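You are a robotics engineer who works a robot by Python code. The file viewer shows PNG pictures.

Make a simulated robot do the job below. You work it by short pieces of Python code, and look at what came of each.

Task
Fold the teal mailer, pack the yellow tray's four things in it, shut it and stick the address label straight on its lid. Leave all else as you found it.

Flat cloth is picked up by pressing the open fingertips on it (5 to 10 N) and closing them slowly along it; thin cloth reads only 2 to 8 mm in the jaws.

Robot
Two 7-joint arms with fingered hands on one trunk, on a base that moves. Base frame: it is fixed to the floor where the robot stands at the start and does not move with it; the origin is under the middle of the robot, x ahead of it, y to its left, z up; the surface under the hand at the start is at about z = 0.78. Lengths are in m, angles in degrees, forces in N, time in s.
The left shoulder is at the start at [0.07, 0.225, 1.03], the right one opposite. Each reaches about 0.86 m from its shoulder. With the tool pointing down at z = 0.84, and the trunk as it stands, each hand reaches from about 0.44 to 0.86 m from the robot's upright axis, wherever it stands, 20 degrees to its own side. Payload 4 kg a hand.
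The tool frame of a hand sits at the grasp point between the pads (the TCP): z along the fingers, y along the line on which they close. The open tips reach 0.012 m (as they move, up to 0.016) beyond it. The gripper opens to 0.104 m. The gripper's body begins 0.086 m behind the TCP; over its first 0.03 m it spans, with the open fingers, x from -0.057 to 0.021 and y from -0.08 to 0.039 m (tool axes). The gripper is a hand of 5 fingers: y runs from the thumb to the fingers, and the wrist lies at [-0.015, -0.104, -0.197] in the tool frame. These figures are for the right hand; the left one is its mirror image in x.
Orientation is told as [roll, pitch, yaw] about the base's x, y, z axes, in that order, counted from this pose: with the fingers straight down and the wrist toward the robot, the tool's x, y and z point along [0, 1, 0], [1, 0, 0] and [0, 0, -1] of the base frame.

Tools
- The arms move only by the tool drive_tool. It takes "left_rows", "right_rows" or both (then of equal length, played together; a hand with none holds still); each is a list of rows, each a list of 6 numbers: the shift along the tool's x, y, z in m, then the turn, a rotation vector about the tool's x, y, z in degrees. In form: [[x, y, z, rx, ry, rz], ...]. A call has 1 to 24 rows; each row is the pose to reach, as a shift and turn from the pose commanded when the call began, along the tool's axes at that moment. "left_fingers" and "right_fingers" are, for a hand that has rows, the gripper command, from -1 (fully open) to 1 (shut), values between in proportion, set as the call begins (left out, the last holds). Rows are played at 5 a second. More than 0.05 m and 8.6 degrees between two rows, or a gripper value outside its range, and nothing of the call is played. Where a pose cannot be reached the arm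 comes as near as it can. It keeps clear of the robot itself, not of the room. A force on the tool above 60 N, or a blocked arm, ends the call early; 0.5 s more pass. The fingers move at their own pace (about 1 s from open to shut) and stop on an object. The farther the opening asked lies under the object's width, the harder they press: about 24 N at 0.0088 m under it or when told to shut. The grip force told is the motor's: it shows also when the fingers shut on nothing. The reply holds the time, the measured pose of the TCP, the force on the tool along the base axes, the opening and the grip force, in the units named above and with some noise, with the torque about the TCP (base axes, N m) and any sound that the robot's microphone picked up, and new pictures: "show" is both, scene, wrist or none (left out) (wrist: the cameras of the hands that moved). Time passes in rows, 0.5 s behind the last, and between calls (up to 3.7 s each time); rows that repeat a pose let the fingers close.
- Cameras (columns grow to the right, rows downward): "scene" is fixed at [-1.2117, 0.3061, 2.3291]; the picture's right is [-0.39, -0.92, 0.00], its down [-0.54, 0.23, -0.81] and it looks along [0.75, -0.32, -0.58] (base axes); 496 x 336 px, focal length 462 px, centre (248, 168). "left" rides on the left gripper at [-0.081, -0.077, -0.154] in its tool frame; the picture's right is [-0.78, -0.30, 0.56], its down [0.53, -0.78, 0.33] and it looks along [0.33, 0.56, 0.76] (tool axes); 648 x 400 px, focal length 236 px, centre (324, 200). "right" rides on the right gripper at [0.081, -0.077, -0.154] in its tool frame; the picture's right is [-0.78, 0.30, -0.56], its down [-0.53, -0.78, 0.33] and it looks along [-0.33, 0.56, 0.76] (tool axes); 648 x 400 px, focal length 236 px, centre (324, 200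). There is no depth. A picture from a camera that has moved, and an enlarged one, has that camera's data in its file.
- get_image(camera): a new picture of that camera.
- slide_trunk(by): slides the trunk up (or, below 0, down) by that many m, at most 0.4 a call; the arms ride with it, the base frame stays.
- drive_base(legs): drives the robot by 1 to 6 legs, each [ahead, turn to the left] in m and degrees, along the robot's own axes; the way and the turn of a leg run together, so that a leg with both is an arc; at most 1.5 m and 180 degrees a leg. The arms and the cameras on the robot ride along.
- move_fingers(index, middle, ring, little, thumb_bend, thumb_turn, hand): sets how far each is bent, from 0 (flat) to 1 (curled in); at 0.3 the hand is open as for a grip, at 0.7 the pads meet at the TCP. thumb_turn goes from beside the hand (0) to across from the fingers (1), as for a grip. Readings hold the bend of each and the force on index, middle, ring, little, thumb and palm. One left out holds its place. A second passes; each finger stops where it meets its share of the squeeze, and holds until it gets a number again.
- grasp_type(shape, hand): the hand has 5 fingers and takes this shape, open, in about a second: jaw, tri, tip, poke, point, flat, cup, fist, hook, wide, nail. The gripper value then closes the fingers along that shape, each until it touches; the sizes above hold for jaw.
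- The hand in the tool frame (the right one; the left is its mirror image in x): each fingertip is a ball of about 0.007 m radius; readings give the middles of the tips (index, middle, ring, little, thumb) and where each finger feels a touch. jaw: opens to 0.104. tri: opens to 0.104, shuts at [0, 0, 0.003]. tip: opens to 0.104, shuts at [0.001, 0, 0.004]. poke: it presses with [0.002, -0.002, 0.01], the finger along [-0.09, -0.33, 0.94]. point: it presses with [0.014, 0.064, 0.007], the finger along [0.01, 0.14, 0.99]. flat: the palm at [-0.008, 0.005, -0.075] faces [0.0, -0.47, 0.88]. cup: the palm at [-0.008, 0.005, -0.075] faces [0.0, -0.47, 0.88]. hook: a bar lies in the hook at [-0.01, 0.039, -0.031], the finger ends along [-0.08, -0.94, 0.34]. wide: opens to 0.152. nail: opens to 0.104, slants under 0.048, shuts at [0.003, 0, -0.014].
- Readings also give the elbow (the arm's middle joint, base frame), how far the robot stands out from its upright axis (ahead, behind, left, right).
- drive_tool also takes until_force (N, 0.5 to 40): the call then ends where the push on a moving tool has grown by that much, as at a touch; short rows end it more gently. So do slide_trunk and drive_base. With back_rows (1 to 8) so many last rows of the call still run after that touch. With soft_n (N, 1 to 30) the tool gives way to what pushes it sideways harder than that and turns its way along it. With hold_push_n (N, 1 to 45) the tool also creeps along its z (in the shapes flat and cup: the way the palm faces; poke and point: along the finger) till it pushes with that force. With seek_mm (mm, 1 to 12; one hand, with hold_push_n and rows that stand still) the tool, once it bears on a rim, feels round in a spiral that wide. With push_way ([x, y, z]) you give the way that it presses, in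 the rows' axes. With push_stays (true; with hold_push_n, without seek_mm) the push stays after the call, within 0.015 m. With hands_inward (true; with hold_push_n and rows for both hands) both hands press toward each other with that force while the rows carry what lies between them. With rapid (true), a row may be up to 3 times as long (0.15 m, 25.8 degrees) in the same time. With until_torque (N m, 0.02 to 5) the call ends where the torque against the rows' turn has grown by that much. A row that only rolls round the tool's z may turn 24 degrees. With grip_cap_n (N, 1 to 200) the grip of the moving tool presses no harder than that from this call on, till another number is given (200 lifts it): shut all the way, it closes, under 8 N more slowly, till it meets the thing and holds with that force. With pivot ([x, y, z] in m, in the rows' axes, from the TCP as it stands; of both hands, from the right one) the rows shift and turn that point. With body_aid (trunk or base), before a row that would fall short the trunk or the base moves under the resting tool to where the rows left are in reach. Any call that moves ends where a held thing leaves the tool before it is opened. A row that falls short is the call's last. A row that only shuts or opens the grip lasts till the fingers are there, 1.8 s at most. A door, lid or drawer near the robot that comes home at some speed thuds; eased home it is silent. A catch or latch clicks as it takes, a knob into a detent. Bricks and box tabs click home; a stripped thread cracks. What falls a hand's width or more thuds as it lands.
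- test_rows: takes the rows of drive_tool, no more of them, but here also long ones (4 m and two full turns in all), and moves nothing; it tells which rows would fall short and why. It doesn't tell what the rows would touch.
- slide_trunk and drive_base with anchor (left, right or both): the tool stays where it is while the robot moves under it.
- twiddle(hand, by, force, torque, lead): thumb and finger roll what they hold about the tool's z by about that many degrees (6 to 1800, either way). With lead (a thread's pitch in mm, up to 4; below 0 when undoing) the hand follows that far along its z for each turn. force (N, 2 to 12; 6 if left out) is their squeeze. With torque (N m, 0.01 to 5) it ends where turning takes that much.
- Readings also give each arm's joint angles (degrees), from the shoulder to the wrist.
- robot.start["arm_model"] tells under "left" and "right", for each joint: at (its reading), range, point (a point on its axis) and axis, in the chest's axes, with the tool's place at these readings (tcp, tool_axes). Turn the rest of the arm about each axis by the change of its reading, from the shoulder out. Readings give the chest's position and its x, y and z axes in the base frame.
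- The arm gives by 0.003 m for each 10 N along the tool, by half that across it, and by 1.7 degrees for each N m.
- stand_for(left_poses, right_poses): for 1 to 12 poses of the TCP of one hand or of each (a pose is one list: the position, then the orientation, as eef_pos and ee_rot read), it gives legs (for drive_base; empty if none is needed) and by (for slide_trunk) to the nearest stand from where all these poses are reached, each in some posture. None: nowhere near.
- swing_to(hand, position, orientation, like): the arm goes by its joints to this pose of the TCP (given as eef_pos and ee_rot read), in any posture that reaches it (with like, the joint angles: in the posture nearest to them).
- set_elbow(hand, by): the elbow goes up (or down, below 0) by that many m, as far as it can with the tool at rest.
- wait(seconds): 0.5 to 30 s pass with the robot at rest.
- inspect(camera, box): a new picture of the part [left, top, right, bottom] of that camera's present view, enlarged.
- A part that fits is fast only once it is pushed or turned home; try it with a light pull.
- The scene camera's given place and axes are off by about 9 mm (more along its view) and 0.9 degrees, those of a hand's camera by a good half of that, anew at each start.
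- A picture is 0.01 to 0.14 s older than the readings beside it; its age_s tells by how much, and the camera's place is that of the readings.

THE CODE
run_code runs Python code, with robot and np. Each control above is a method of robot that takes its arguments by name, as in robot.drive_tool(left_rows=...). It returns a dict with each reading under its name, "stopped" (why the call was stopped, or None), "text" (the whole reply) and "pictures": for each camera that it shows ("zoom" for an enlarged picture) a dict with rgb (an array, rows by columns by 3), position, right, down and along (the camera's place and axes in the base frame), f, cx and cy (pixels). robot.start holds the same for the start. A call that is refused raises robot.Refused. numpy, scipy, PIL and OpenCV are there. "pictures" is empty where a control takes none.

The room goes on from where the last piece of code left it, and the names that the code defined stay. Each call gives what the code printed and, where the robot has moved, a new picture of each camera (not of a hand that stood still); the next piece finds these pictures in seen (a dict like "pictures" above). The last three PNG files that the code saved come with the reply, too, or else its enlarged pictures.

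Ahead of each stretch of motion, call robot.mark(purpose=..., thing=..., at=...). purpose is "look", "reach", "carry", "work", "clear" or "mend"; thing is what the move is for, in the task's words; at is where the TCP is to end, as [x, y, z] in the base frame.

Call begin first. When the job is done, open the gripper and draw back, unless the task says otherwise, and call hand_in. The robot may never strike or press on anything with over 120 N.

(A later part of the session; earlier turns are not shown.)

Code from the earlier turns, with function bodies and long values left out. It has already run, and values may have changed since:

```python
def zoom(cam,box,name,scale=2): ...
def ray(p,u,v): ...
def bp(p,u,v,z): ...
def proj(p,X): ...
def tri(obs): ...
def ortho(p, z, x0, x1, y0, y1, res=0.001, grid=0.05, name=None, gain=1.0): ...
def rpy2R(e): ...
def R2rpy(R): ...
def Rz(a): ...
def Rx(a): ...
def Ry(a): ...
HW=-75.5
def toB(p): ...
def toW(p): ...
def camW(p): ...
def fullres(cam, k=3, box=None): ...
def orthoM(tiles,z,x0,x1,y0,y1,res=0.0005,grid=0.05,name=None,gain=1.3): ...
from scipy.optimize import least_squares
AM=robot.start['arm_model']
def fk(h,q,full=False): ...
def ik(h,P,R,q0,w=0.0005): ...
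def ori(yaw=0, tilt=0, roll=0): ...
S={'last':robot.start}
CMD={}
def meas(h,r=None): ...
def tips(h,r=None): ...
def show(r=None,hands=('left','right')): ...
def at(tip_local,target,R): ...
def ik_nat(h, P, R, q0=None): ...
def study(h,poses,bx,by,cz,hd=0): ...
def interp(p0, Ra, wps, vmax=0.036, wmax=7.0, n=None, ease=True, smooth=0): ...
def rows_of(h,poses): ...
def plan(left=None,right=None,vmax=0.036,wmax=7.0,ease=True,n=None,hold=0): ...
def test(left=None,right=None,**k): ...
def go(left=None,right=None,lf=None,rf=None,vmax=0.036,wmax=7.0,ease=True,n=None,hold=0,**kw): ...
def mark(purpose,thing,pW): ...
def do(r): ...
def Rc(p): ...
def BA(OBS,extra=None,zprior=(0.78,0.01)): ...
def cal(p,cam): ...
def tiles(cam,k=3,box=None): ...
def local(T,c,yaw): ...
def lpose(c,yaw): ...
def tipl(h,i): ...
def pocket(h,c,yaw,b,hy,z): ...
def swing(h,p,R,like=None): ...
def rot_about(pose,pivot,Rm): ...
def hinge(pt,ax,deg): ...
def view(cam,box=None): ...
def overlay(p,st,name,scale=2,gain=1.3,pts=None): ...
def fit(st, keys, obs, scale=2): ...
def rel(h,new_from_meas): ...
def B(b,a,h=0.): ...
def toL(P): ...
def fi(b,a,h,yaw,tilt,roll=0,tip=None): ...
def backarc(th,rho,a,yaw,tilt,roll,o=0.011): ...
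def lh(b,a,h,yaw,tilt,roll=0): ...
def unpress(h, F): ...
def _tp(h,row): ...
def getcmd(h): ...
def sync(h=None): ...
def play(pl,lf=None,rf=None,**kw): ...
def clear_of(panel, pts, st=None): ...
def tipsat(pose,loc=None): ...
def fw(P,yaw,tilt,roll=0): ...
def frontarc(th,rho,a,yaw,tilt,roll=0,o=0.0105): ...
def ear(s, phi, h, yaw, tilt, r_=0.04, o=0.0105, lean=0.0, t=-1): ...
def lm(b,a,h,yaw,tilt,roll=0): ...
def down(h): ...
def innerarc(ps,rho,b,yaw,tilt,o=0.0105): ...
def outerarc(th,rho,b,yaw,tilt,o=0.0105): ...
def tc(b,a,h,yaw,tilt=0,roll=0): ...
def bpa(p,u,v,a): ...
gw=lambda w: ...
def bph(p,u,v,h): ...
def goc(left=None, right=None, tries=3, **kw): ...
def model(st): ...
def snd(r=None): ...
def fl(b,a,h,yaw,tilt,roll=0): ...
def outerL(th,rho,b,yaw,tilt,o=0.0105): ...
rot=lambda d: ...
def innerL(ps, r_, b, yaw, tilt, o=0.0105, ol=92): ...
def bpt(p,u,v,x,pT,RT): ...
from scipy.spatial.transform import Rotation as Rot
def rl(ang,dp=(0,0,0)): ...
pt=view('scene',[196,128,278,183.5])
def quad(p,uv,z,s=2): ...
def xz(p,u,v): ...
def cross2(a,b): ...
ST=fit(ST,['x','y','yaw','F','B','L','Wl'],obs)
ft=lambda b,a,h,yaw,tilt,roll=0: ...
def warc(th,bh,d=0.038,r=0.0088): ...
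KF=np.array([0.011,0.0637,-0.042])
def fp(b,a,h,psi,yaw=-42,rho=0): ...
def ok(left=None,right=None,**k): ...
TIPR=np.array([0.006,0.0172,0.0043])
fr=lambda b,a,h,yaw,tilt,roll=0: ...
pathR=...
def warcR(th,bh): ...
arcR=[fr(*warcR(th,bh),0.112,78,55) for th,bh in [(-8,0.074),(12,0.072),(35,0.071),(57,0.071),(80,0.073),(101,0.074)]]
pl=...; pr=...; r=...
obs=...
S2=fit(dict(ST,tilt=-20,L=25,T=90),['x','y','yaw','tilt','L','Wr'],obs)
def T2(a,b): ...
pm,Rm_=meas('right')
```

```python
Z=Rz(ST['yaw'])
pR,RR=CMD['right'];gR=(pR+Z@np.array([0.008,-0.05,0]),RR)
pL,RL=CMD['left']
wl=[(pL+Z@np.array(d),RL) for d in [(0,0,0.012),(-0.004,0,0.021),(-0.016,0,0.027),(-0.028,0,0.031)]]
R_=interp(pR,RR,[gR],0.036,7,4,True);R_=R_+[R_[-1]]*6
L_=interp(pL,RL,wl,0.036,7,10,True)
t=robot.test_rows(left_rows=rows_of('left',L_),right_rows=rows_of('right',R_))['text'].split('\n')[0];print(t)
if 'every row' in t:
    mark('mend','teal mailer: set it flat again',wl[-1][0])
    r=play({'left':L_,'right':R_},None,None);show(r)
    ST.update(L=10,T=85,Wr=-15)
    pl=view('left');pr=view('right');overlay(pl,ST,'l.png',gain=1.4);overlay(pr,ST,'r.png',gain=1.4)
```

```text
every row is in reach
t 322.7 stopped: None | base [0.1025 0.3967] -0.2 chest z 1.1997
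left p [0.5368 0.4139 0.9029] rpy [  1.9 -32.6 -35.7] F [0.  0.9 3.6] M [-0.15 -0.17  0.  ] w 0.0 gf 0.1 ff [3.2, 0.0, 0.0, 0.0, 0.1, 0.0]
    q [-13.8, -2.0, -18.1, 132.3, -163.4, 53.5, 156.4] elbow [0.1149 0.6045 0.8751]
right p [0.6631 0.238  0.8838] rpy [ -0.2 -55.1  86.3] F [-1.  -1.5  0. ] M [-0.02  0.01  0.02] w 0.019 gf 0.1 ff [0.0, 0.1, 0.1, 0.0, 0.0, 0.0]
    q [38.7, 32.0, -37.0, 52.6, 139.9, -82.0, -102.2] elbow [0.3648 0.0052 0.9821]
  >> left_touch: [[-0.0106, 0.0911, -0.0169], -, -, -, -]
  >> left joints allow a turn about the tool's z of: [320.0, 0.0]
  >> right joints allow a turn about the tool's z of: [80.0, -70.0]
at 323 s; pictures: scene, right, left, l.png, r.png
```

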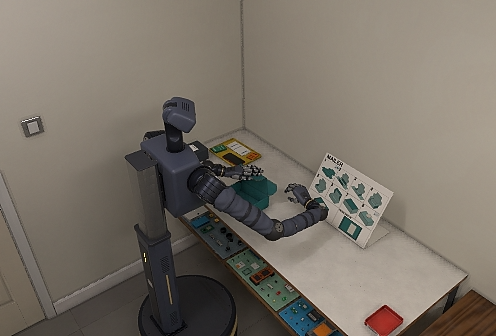

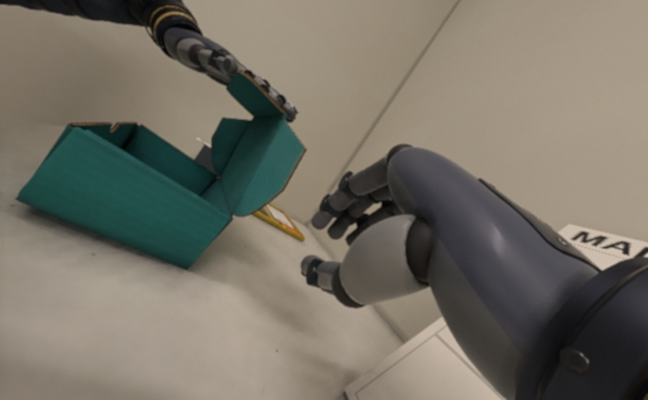

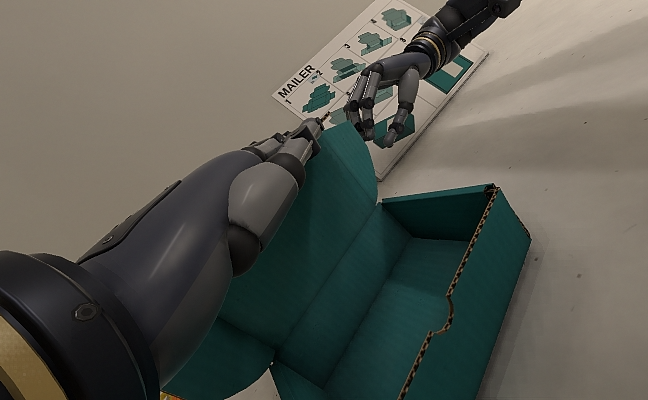

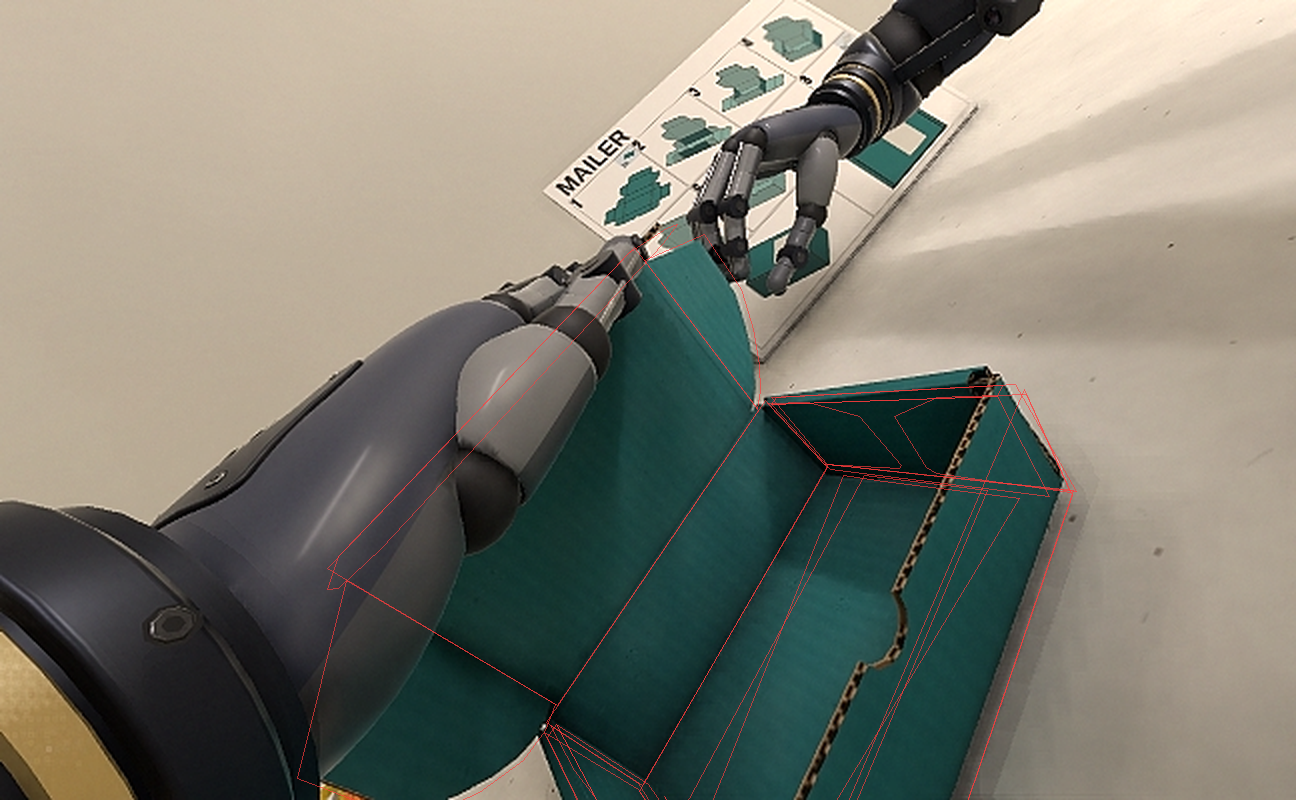

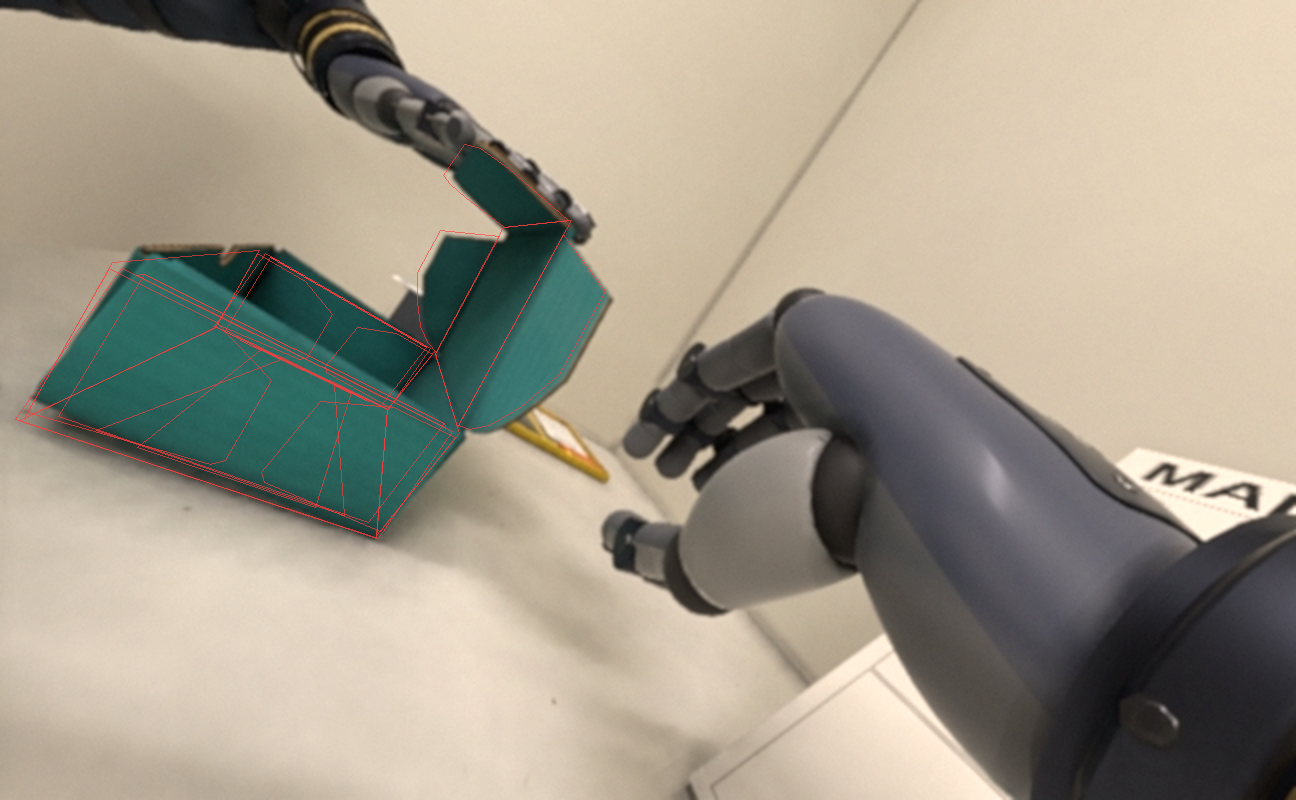

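```python
def basepose():
    r=S['last'];x,y,hd=r['robot x, y, heading'];c=toW(r['chest position']);return c,hd-HW
def fkW(h,q):
    c,hd=basepose();p,R,pts=fk(h,np.array(q,float),True);return Rz(hd)@p+c,Rz(hd)@R,np.array(pts)@Rz(hd).T+c
def ikW(h,p,R,q0,wq=0.02):
    c,hd=basepose();P=Rz(-hd)@(np.array(p)-c);Rl=Rz(-hd)@R;rg=np.array(AM[h]['range']);q0=np.array(q0,float)
    def f(q):
        a,b=fk(h,q);return np.r_[(a-P)*50,Rot.from_matrix(b@Rl.T).as_rotvec()*10,wq*(q-q0)/57]
    s=least_squares(f,np.clip(q0,rg[:,0]+1,rg[:,1]-1),bounds=(rg[:,0],rg[:,1]));return s.x,np.linalg.norm(s.fun[:3])/50
def simswing(h,q0,q1,n=10):
    sg=-1 if h=='left' else 1
    for t in np.linspace(0,1,n+1):
        p,R,pts=fkW(h,np.array(q0)*(1-t)+np.array(q1)*t)
        hp=np.array([[0,0.074,0.01],[0,-0.068,0.01],[-sg*0.058,0.06,-0.02],[sg*0.081,-0.077,-0.154]])@R.T+p
        print('%.1f'%t,'tcp',p.round(3),'fing',hp[0].round(3),'thumb',hp[1].round(3),'cam',hp[3].round(3),'elb',pts[3].round(2))
print(AM['left']['range'])
qn=S['last']['left_joint angles']
S0=(np.array([0.535,0.64,0.97]),ori(-15,25))
qs,e=ikW('left',*S0,qn);print(qs,e)
S1=(np.array([0.70,0.783,0.885]),ori(5,0))
qe,e=ikW('left',*S1,[35,50,-45,90,46,-55,32]);print(qe,e)
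simswing('left',qs,qe)
```

```text
[[-66.0, 170.0], [-23.0, 147.0], [-147.0, 147.0], [2.0, 144.0], [-164.0, 164.0], [-115.0, 115.0], [-172.0, 172.0]]
[  -6.6646   14.2168   16.8815  144.     -144.5284   78.0156  172.    ] 0.003543957310820987
[ 39.8915  58.1965 -41.1886  92.9637  47.4546 -62.0088  32.3267] 1.1836249157060707e-07
0.0 tcp [0.538 0.641 0.969] fing [0.607 0.622 0.991] thumb [0.483 0.656 0.931] cam [0.387 0.6   1.076] elb [0.15 0.71 0.88]
0.1 tcp [0.565 0.57  1.017] fing [0.615 0.531 1.057] thumb [0.53  0.6   0.966] cam [0.387 0.593 1.081] elb [0.18 0.73 0.89]
0.2 tcp [0.575 0.522 1.072] fing [0.604 0.48  1.127] thumb [0.56  0.55  1.011] cam [0.398 0.591 1.087] elb [0.21 0.75 0.9 ]
0.3 tcp [0.586 0.504 1.124] fing [0.601 0.47  1.189] thumb [0.584 0.522 1.058] cam [0.418 0.588 1.096] elb [0.23 0.77 0.91]
0.4 tcp [0.614 0.513 1.162] fing [0.626 0.491 1.233] thumb [0.616 0.518 1.094] cam [0.446 0.585 1.109] elb [0.25 0.79 0.93]
0.5 tcp [0.662 0.541 1.173] fing [0.678 0.531 1.246] thumb [0.66  0.537 1.105] cam [0.484 0.585 1.121] elb [0.27 0.81 0.95]
0.6 tcp [0.718 0.582 1.15 ] fing [0.747 0.581 1.219] thumb [0.707 0.573 1.083] cam [0.53  0.591 1.125] elb [0.28 0.83 0.97]
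0.7 tcp [0.764 0.631 1.094] fing [0.809 0.635 1.154] thumb [0.739 0.621 1.031] cam [0.577 0.605 1.115] elb [0.29 0.85 0.99]
0.8 tcp [0.781 0.685 1.018] fing [0.842 0.692 1.061] thumb [0.738 0.676 0.965] cam [0.615 0.628 1.092] elb [0.3  0.86 1.02]
0.9 tcp [0.758 0.738 0.941] fing [0.83  0.746 0.96 ] thumb [0.7   0.73  0.906] cam [0.635 0.659 1.062] elb [0.3  0.88 1.04]
1.0 tcp [0.7   0.783 0.885] fing [0.774 0.789 0.875] thumb [0.632 0.777 0.875] cam [0.63  0.696 1.039] elb [0.3  0.89 1.07]
at 323 s; pictures: none, as the robot has not moved
```

```python
pL,RL=CMD['left'];Z=Rz(ST['yaw'])
lift=[(pL+Z@np.array([0.004,0,0.02]),RL),(pL+Z@np.array([0.014,0.005,0.05]),RL),(pL+Z@np.array([0.035,0.05,0.072]),RL),(np.array([0.60,0.62,0.97]),ori(-38,30))]
ok(left=lift,n=10)
qs,e=ikW('left',*lift[-1],qn);print(qs,e)
S1=(np.array([0.70,0.79,0.90]),ori(5,8))
qe,e=ikW('left',*S1,[35,45,-35,90,46,-55,32]);print(qe,e)
simswing('left',qs,qe)
```

```text
left hand would fall short: row 2 (row 2: the arm would meet the robot's body; short by 0.01 m and 0.0 degrees; another posture of the arm reaches the last pose; with body_aid the robot looks for a place from which the rows are in reach)
[   4.1864   22.8966   13.4168  124.3942 -118.2065   71.3236  153.0142] 7.823909918828799e-07
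[ 30.4857  59.2951 -31.499   98.4473  40.9426 -57.241   34.1058] 2.7140302048172426e-07
0.0 tcp [0.6  0.62 0.97] fing [0.654 0.577 0.998] thumb [0.558 0.653 0.927] cam [0.437 0.645 1.065] elb [0.21 0.75 0.9 ]
0.1 tcp [0.616 0.58  1.024] fing [0.653 0.534 1.069] thumb [0.591 0.614 0.969] cam [0.442 0.642 1.072] elb [0.23 0.77 0.91]
0.2 tcp [0.627 0.56  1.078] fing [0.651 0.519 1.136] thumb [0.617 0.586 1.016] cam [0.454 0.638 1.081] elb [0.24 0.79 0.92]
0.3 tcp [0.644 0.561 1.125] fing [0.66  0.53  1.191] thumb [0.641 0.577 1.058] cam [0.471 0.634 1.093] elb [0.25 0.8  0.94]
0.4 tcp [0.67  0.581 1.154] fing [0.686 0.561 1.225] thumb [0.67  0.586 1.086] cam [0.493 0.631 1.106] elb [0.26 0.82 0.95]
0.5 tcp [0.706 0.613 1.16 ] fing [0.727 0.604 1.231] thumb [0.702 0.611 1.092] cam [0.521 0.632 1.117] elb [0.27 0.84 0.97]
0.6 tcp [0.742 0.652 1.139] fing [0.774 0.651 1.206] thumb [0.729 0.646 1.071] cam [0.553 0.638 1.12 ] elb [0.27 0.85 0.98]
0.7 tcp [0.768 0.693 1.091] fing [0.813 0.697 1.151] thumb [0.743 0.684 1.028] cam [0.584 0.649 1.112] elb [0.28 0.86 1.  ]
0.8 tcp [0.773 0.732 1.027] fing [0.832 0.739 1.072] thumb [0.733 0.722 0.972] cam [0.608 0.664 1.092] elb [0.28 0.88 1.02]
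0.9 tcp [0.75  0.765 0.958] fing [0.82  0.773 0.984] thumb [0.695 0.756 0.918] cam [0.617 0.682 1.066] elb [0.28 0.89 1.04]
1.0 tcp [0.7  0.79 0.9 ] fing [0.774 0.797 0.9  ] thumb [0.634 0.784 0.881] cam [0.61  0.701 1.042] elb [0.28 0.9  1.06]
at 323 s; pictures: scene
```

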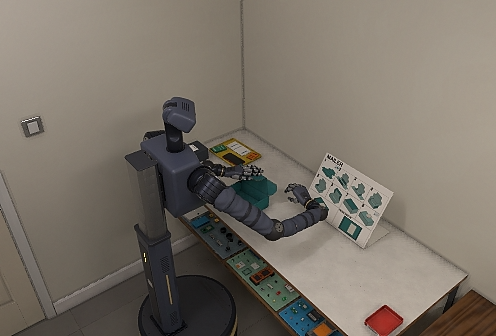

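```python
K0=pL+RL@KF
def lp(d,dy):
    R=Rz(dy)@RL;return K0+Z@np.array(d)-R@KF,R
lift=[lp((0.005,0.002,0.018),-4),lp((0.016,0.008,0.045),-9),lp((0.035,0.05,0.068),-10),(np.array([0.61,0.63,0.965]),ori(-40,28))]
ok(left=lift,n=10)
```

```text
every row is in reach
at 323 s; pictures: scene
```

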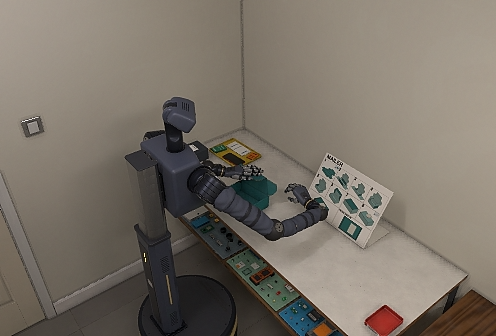

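```python
mark('reach','phone',S1[0])
r=goc(left=lift,n=10)
r=do(robot.grasp_type(shape='jaw',hand='left'));sync('left');show(r,['left'])
ST.update(L=12,T=50)
pr=view('right',[0,20,400,267]);overlay(pr,ST,'r.png',gain=1.4)
pl=view('left');overlay(pl,ST,'l.png',gain=1.4)
qs=r['left_joint angles'];simswing('left',qs,qe,5)
```

```text
t 326.7 stopped: None | base [0.1025 0.3967] -0.2 chest z 1.1996
left p [0.6094 0.631  0.9651] rpy [  0.  -27.9 -40.1] F [0.3 0.3 0.1] M [-0.02  0.03 -0.01] w 0.0974 gf 0.1 ff [0.0, 0.0, 0.0, 0.0, 0.0, 0.0]
    q [7.1, 22.7, 14.5, 120.5, -116.5, 75.5, 149.6] elbow [0.2302 0.7507 0.9022]
0.0 tcp [0.608 0.632 0.964] fing [0.662 0.587 0.99 ] thumb [0.566 0.668 0.924] cam [0.449 0.66  1.064] elb [0.23 0.75 0.9 ]
0.2 tcp [0.638 0.571 1.078] fing [0.661 0.528 1.134] thumb [0.629 0.599 1.016] cam [0.466 0.651 1.081] elb [0.25 0.79 0.92]
0.4 tcp [0.679 0.589 1.159] fing [0.693 0.568 1.229] thumb [0.68  0.596 1.09 ] cam [0.503 0.64  1.107] elb [0.27 0.82 0.95]
0.6 tcp [0.748 0.659 1.146] fing [0.778 0.656 1.214] thumb [0.737 0.653 1.078] cam [0.559 0.644 1.123] elb [0.28 0.85 0.98]
0.8 tcp [0.777 0.735 1.032] fing [0.835 0.743 1.078] thumb [0.738 0.726 0.977] cam [0.611 0.667 1.095] elb [0.28 0.88 1.02]
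1.0 tcp [0.7  0.79 0.9 ] fing [0.775 0.796 0.9  ] thumb [0.635 0.784 0.881] cam [0.61  0.701 1.042] elb [0.28 0.9  1.06]
at 327 s; pictures: scene, left, r.png, l.png
```

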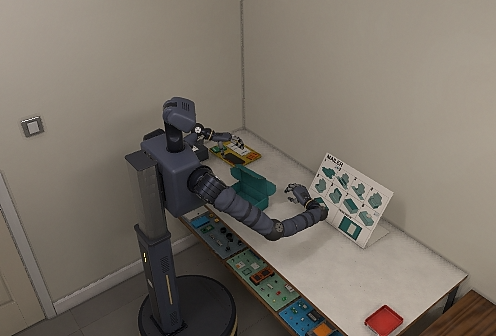

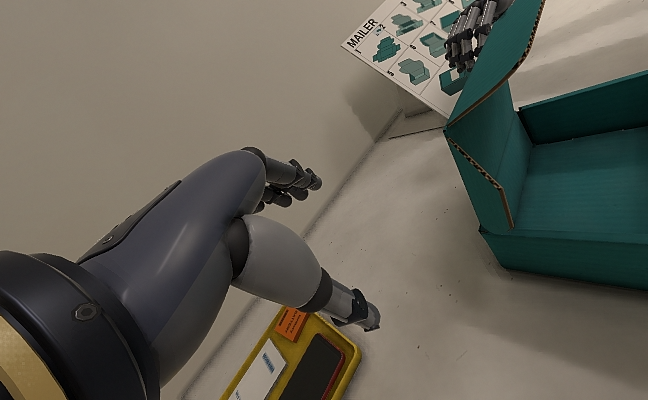

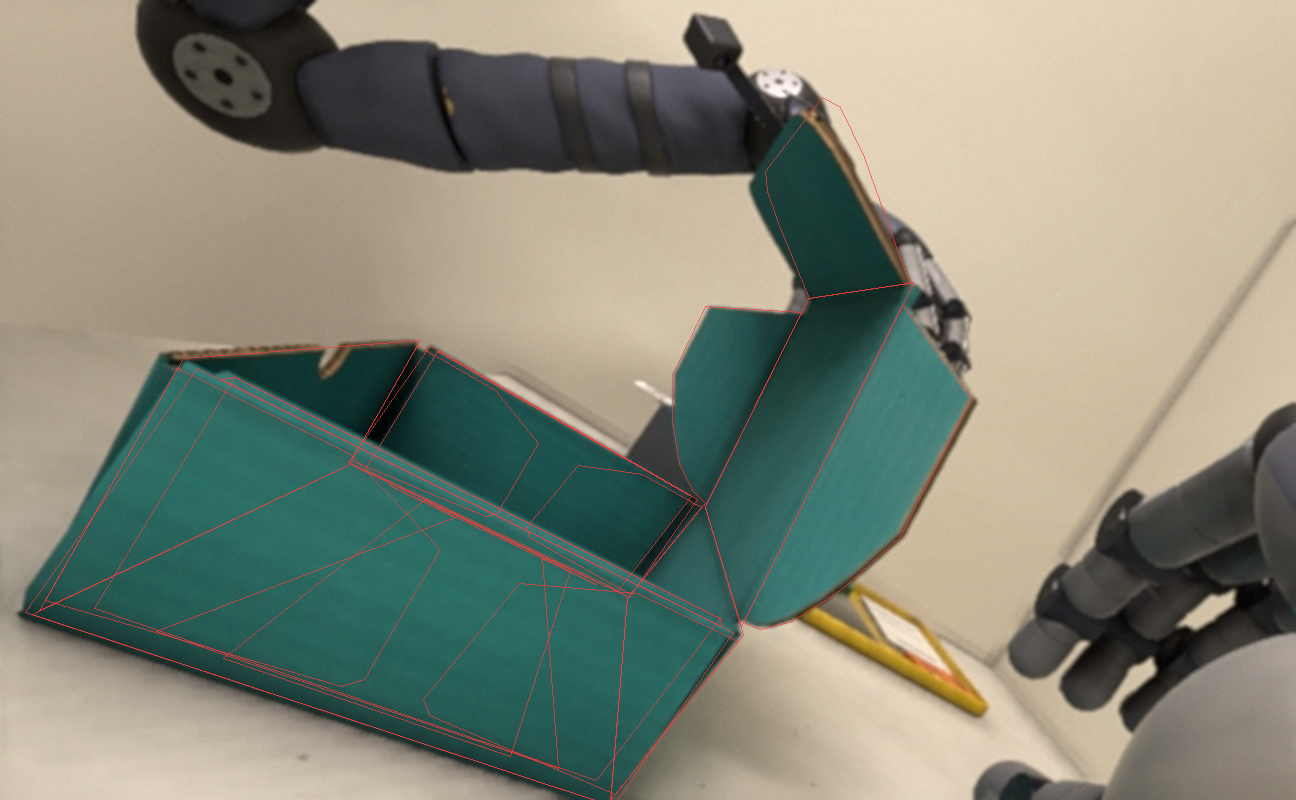

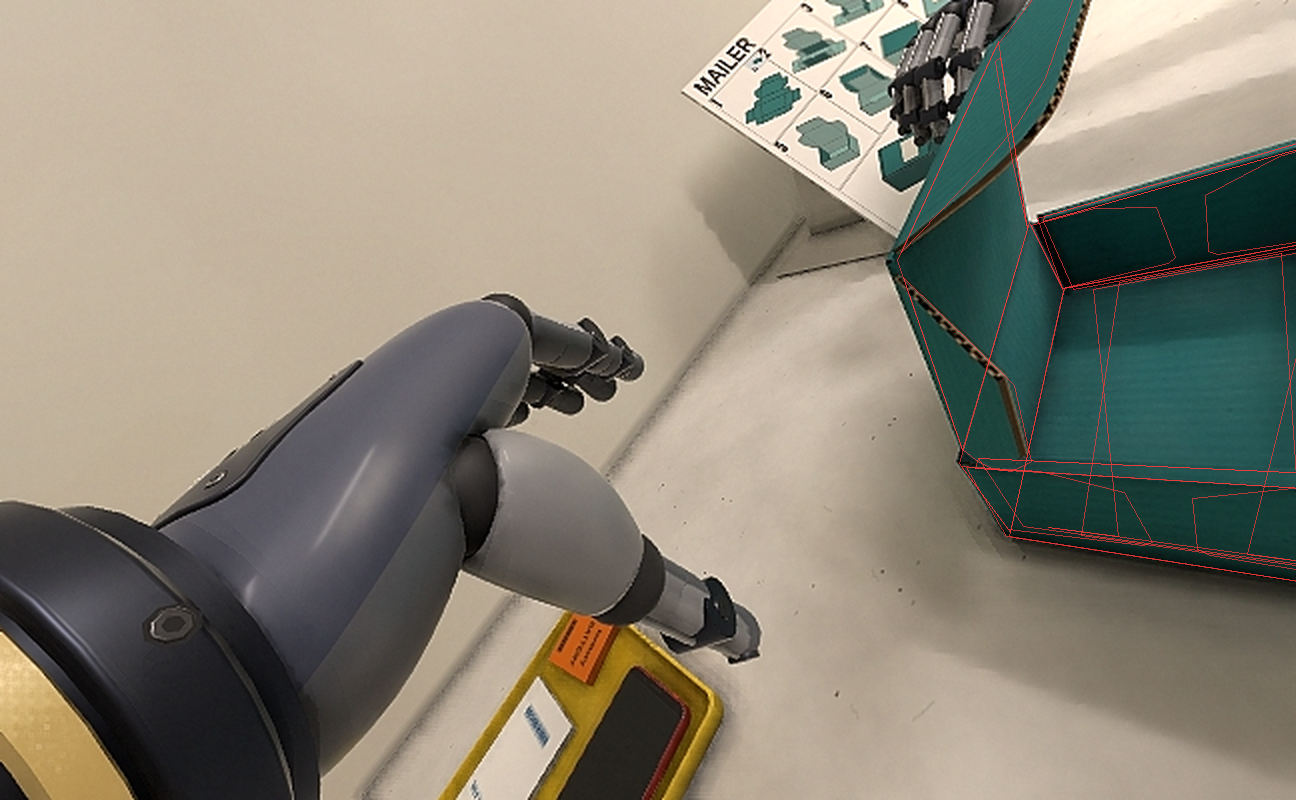

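```python
ST.update(L=11.5,T=58,Wr=-15)
tv0=view('left',[215,295,385,400]);overlay(tv0,None,'t0.png',gain=1.5)
S1=(np.array([0.69,0.79,0.90]),ori(5,8))
try:
    r=swing('left',*S1,like=qe);show(r,['left'])
    pl=view('left');overlay(pl,None,'l.png',gain=1.5)
except robot.Refused as e: print('refused',e)
```

```text
t 331.0 stopped: None | base [0.1025 0.3967] -0.2 chest z 1.2001
left p [0.6903 0.7891 0.8991] rpy [-0.1 -8.   5.1] F [-0.8  0.5 -0.1] M [-0.01  0.01  0.02] w 0.1011 gf 0.1 ff [0.0, 0.0, 0.1, 0.0, 0.0, 0.1]
    q [27.7, 60.8, -30.0, 100.9, 40.8, -56.9, 35.5] elbow [0.2677 0.9053 1.0591]
at 331 s; pictures: scene, left, t0.png, l.png
```

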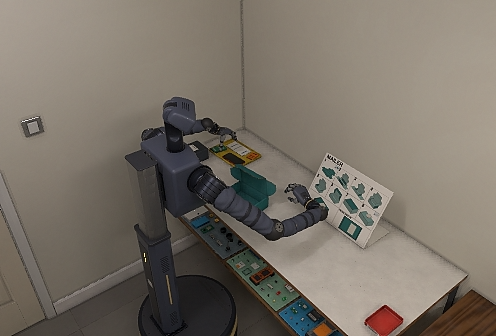

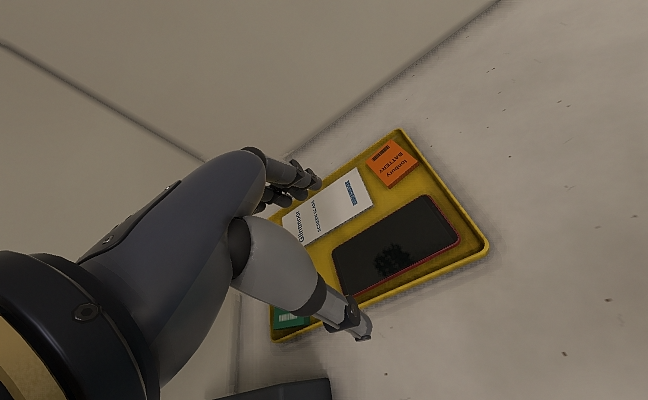

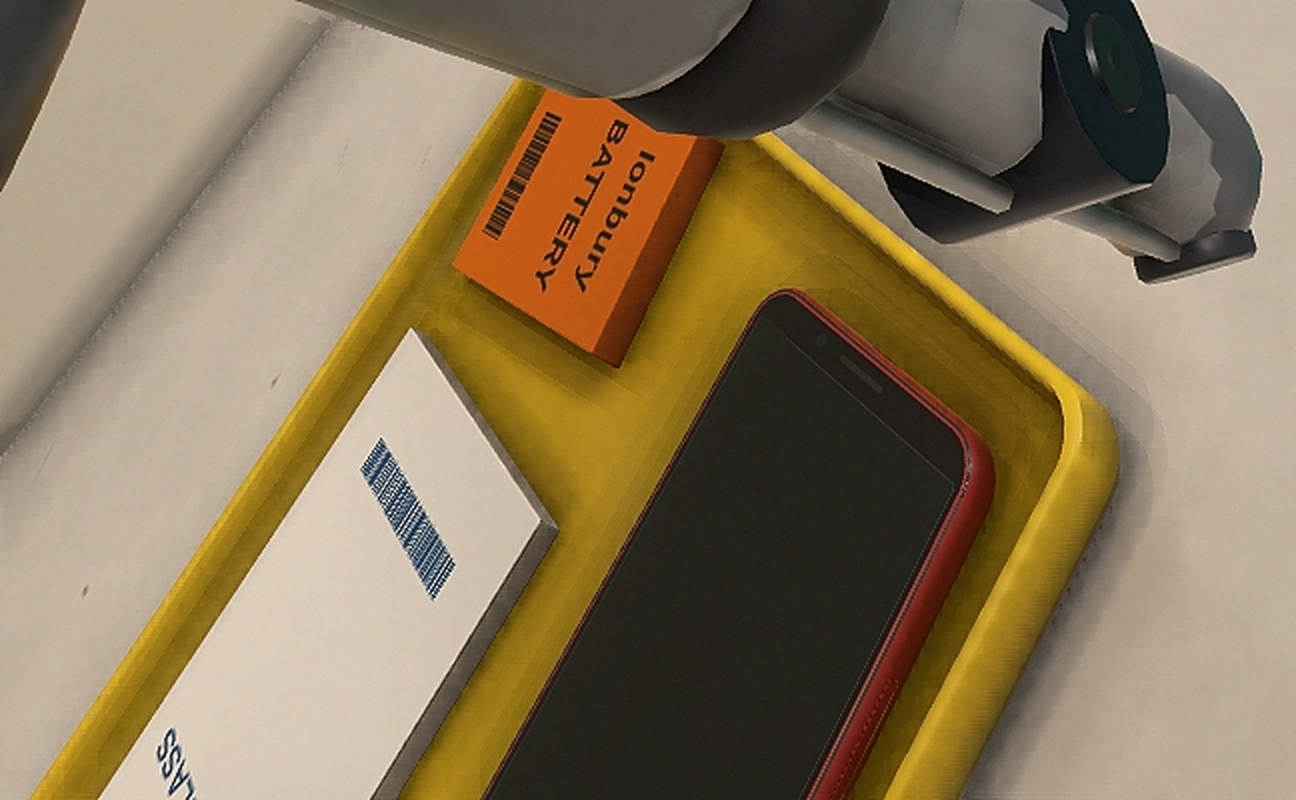

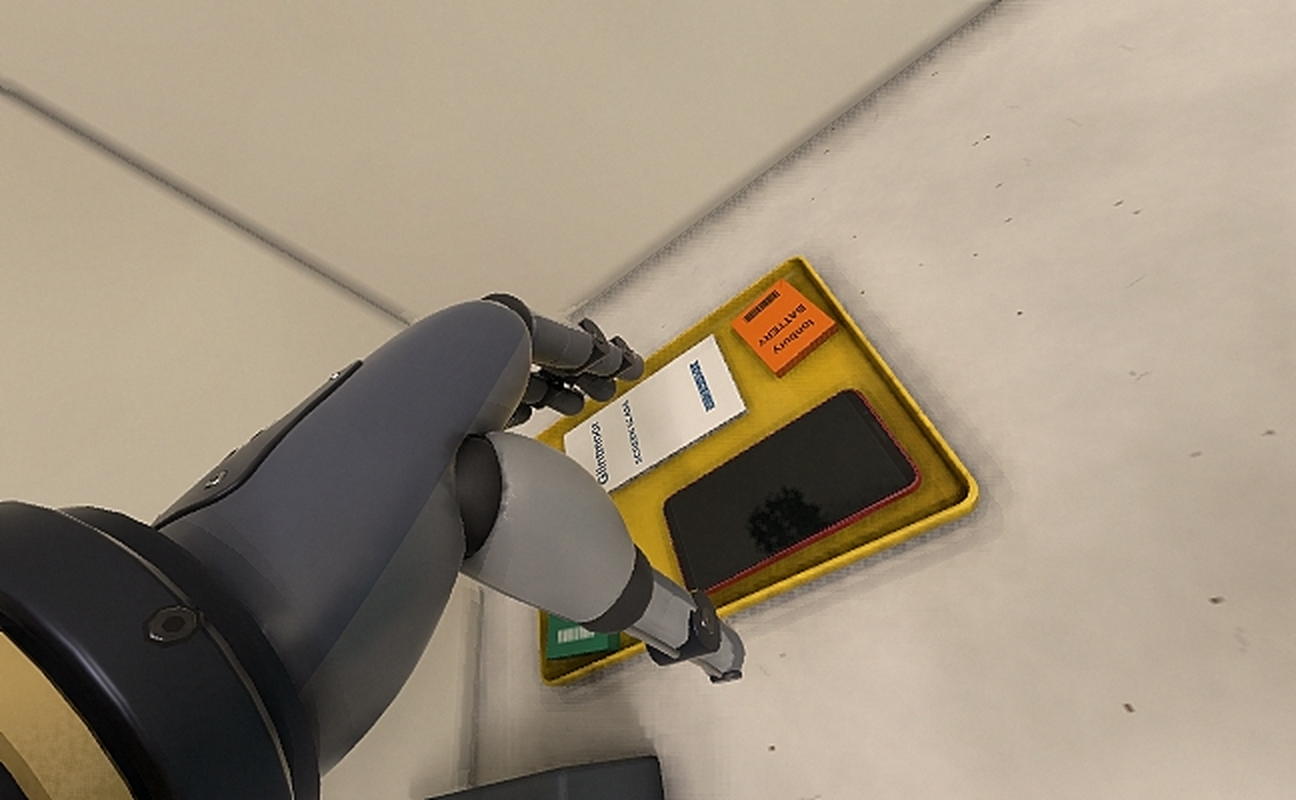

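```python
tv1=view('left',[330,120,500,270]);overlay(tv1,None,'t1.png',gain=1.5)
tv2=view('left',[260,230,420,350]);overlay(tv2,None,'t2.png',gain=1.6)
TL=tiles('left',3,[250,110,510,360])
orthoM(TL,0.792,0.63,0.90,0.66,1.0,res=0.0003,grid=0.02,name='o.png',gain=1.5)
```

```text
at 331 s; pictures: t1.png, t2.png, o.png
```

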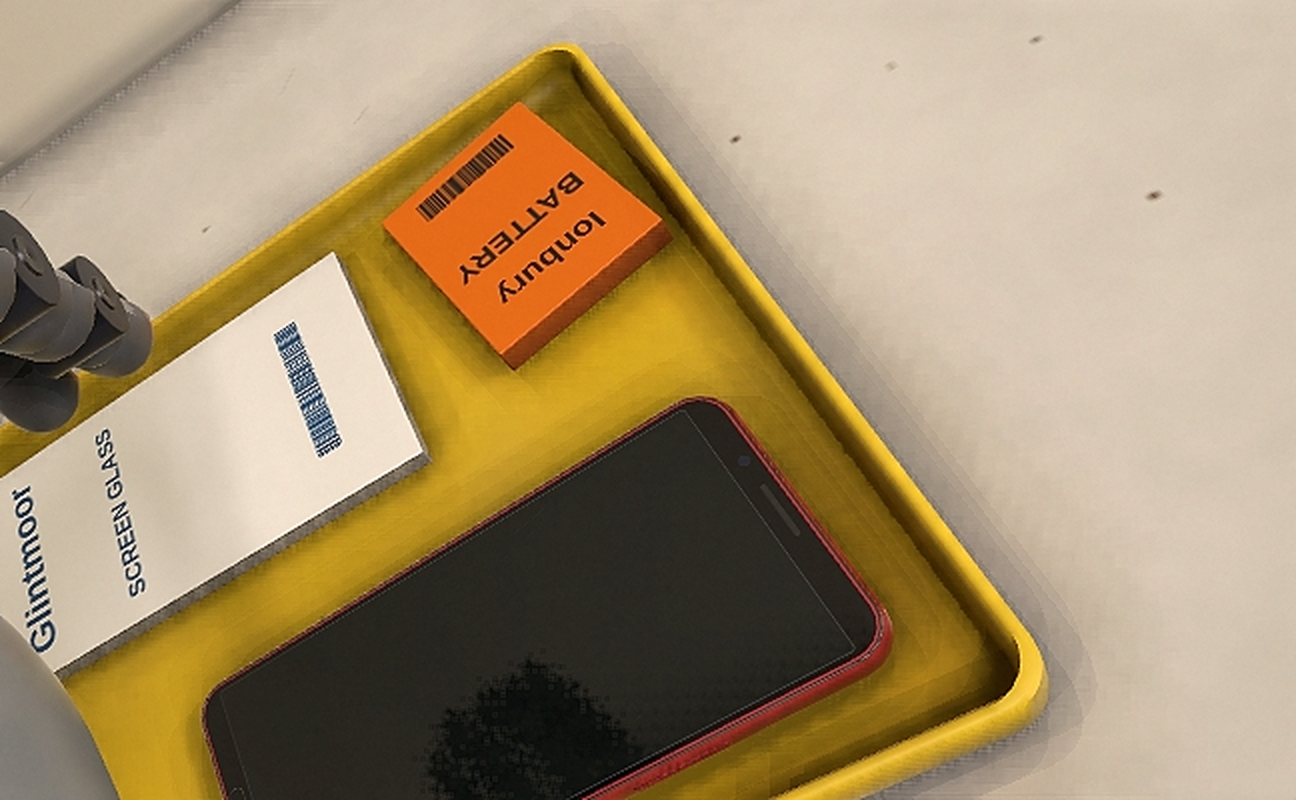

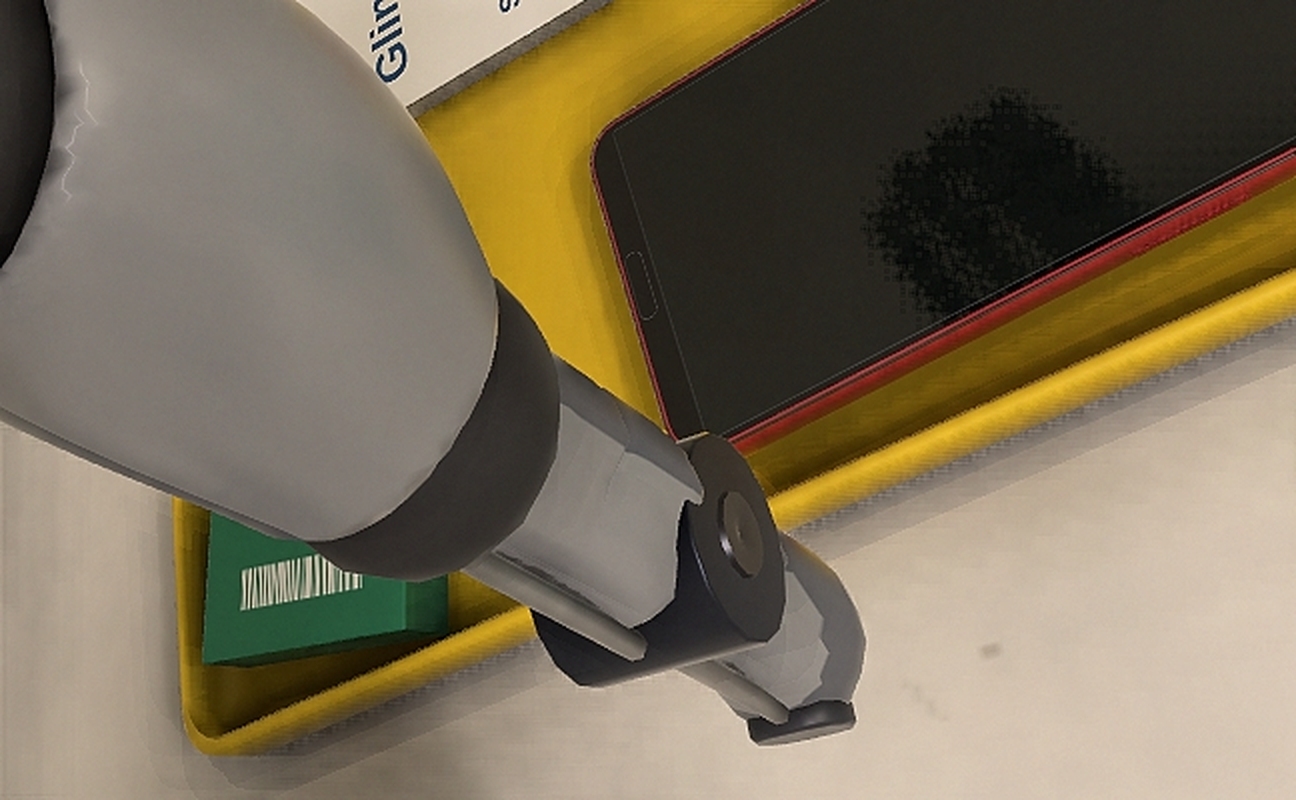

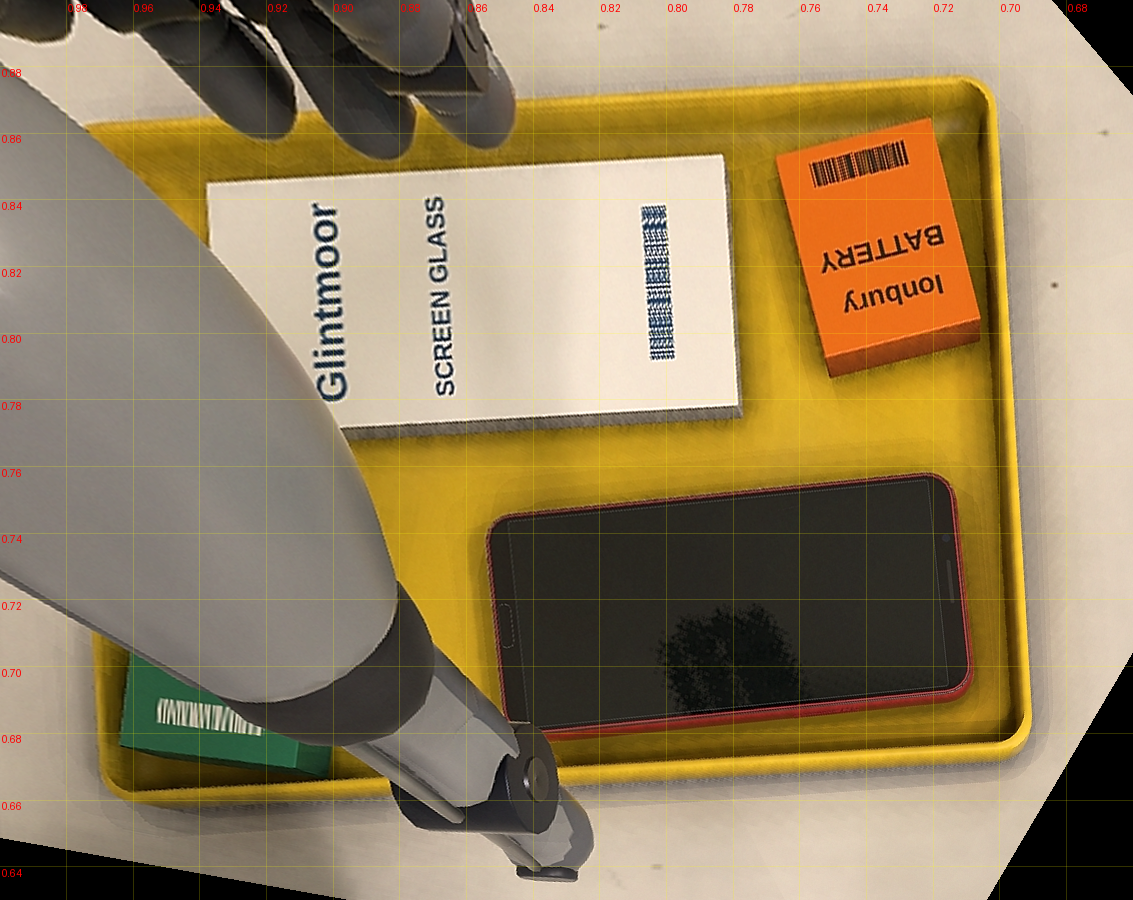

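```python
def T3(a,b,pa=tv0,pb=tv1):
    X,e=tri([(pa,a[0]/2,a[1]/2),(pb,b[0]/2,b[1]/2)]);return X.round(4),round(float(e[0]),4)
for n,a,b in [('batt top FL',(595,352),(503,357)),('batt bot FL',(619,367),(516,369)),('batt top BL',(453,266),(383,226)),('glass top FR',(542,520),(423,452)),('glass bot FR',(556,529),(430,460)),('glass top BR',(411,329),(334,252)),('phone dot',(822,341),(744,461)),('phone scr',(955,484),(855,651)),('rim corner',(1072,425),(1027,675))]:
    print(n,T3(a,b))
# thickness from vertical edges in one view
def thick(p,top,bot,zb):
    Pb=bp(p,bot[0]/2,bot[1]/2,zb);o,d=ray(p,top[0]/2,top[1]/2);t=((Pb-o)[:2]@d[:2])/(d[:2]@d[:2]);return round(float((o+t*d)[2]-zb),4)
print('batt',thick(tv0,(595,352),(619,367),0.783),thick(tv1,(503,357),(516,369),0.783),'glass',thick(tv0,(542,520),(556,529),0.783),thick(tv1,(423,452),(430,460),0.783),'lead',thick(tv2,(406,630),(447,634),0.783))
print('lead scene/hand',T3((183,242),(203,662),pt,tv2),T3((230,291),(406,630),pt,tv2))
print('batt scene/hand',T3((610,344),(503,357),pt,tv1),T3((686,293),(383,226),pt,tv1),T3((762,316),(521,101),pt,tv1))
print('glass scene/hand',T3((558,334),(423,452),pt,tv1),T3((671,282),(334,252),pt,tv1))
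```

```text
batt top FL (array([0.7927, 0.7517, 0.7911]), 0.0004)
batt bot FL (array([0.7937, 0.7518, 0.7829]), 0.0001)
batt top BL (array([0.8508, 0.7667, 0.793 ]), 0.0004)
glass top FR (array([0.7813, 0.7794, 0.7879]), 0.0003)
glass bot FR (array([0.7811, 0.7796, 0.7838]), 0.0003)
glass top BR (array([0.857 , 0.784 , 0.7883]), 0.0)
phone dot (array([0.7395, 0.7161, 0.7906]), 0.0002)
phone scr (array([0.6946, 0.7153, 0.7915]), 0.0005)
rim corner (array([0.6792, 0.6945, 0.7931]), 0.0002)
batt 0.0075 0.0069 glass 0.0042 0.0043 lead 0.0117
lead scene/hand (array([0.6747, 0.9581, 0.7982]), 0.0004) (array([0.6679, 0.9065, 0.7978]), 0.0001)
batt scene/hand (array([0.79  , 0.7514, 0.7952]), 0.0005) (array([0.8508, 0.7671, 0.793 ]), 0.0001) (array([0.8613, 0.7203, 0.7971]), 0.0017)
glass scene/hand (array([0.7783, 0.7785, 0.7923]), 0.0002) (array([0.8541, 0.7832, 0.7906]), 0.0005)
at 331 s; pictures: none, as the robot has not moved
```

```python
TL2=tiles('left',3,[335,190,490,310])
orthoM(TL2,0.792,0.66,0.79,0.69,0.87,res=0.00015,grid=0.01,name='o.png',gain=1.6)
f1=view('left',[250,145,335,215]);overlay(f1,None,'f1.png',gain=2.0)
f2=view('left',[315,285,395,350]);overlay(f2,None,'f2.png',gain=2.0)
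print(S['last']['left_fingertips'])
```

```text
[[-0.0065, 0.0583, 0.0034], [0.0114, 0.0588, 0.0042], [0.0269, 0.0603, -0.0003], [0.0431, 0.0574, -0.0188], [-0.0002, -0.06, 0.0009]]
at 331 s; pictures: o.png, f1.png, f2.png
```

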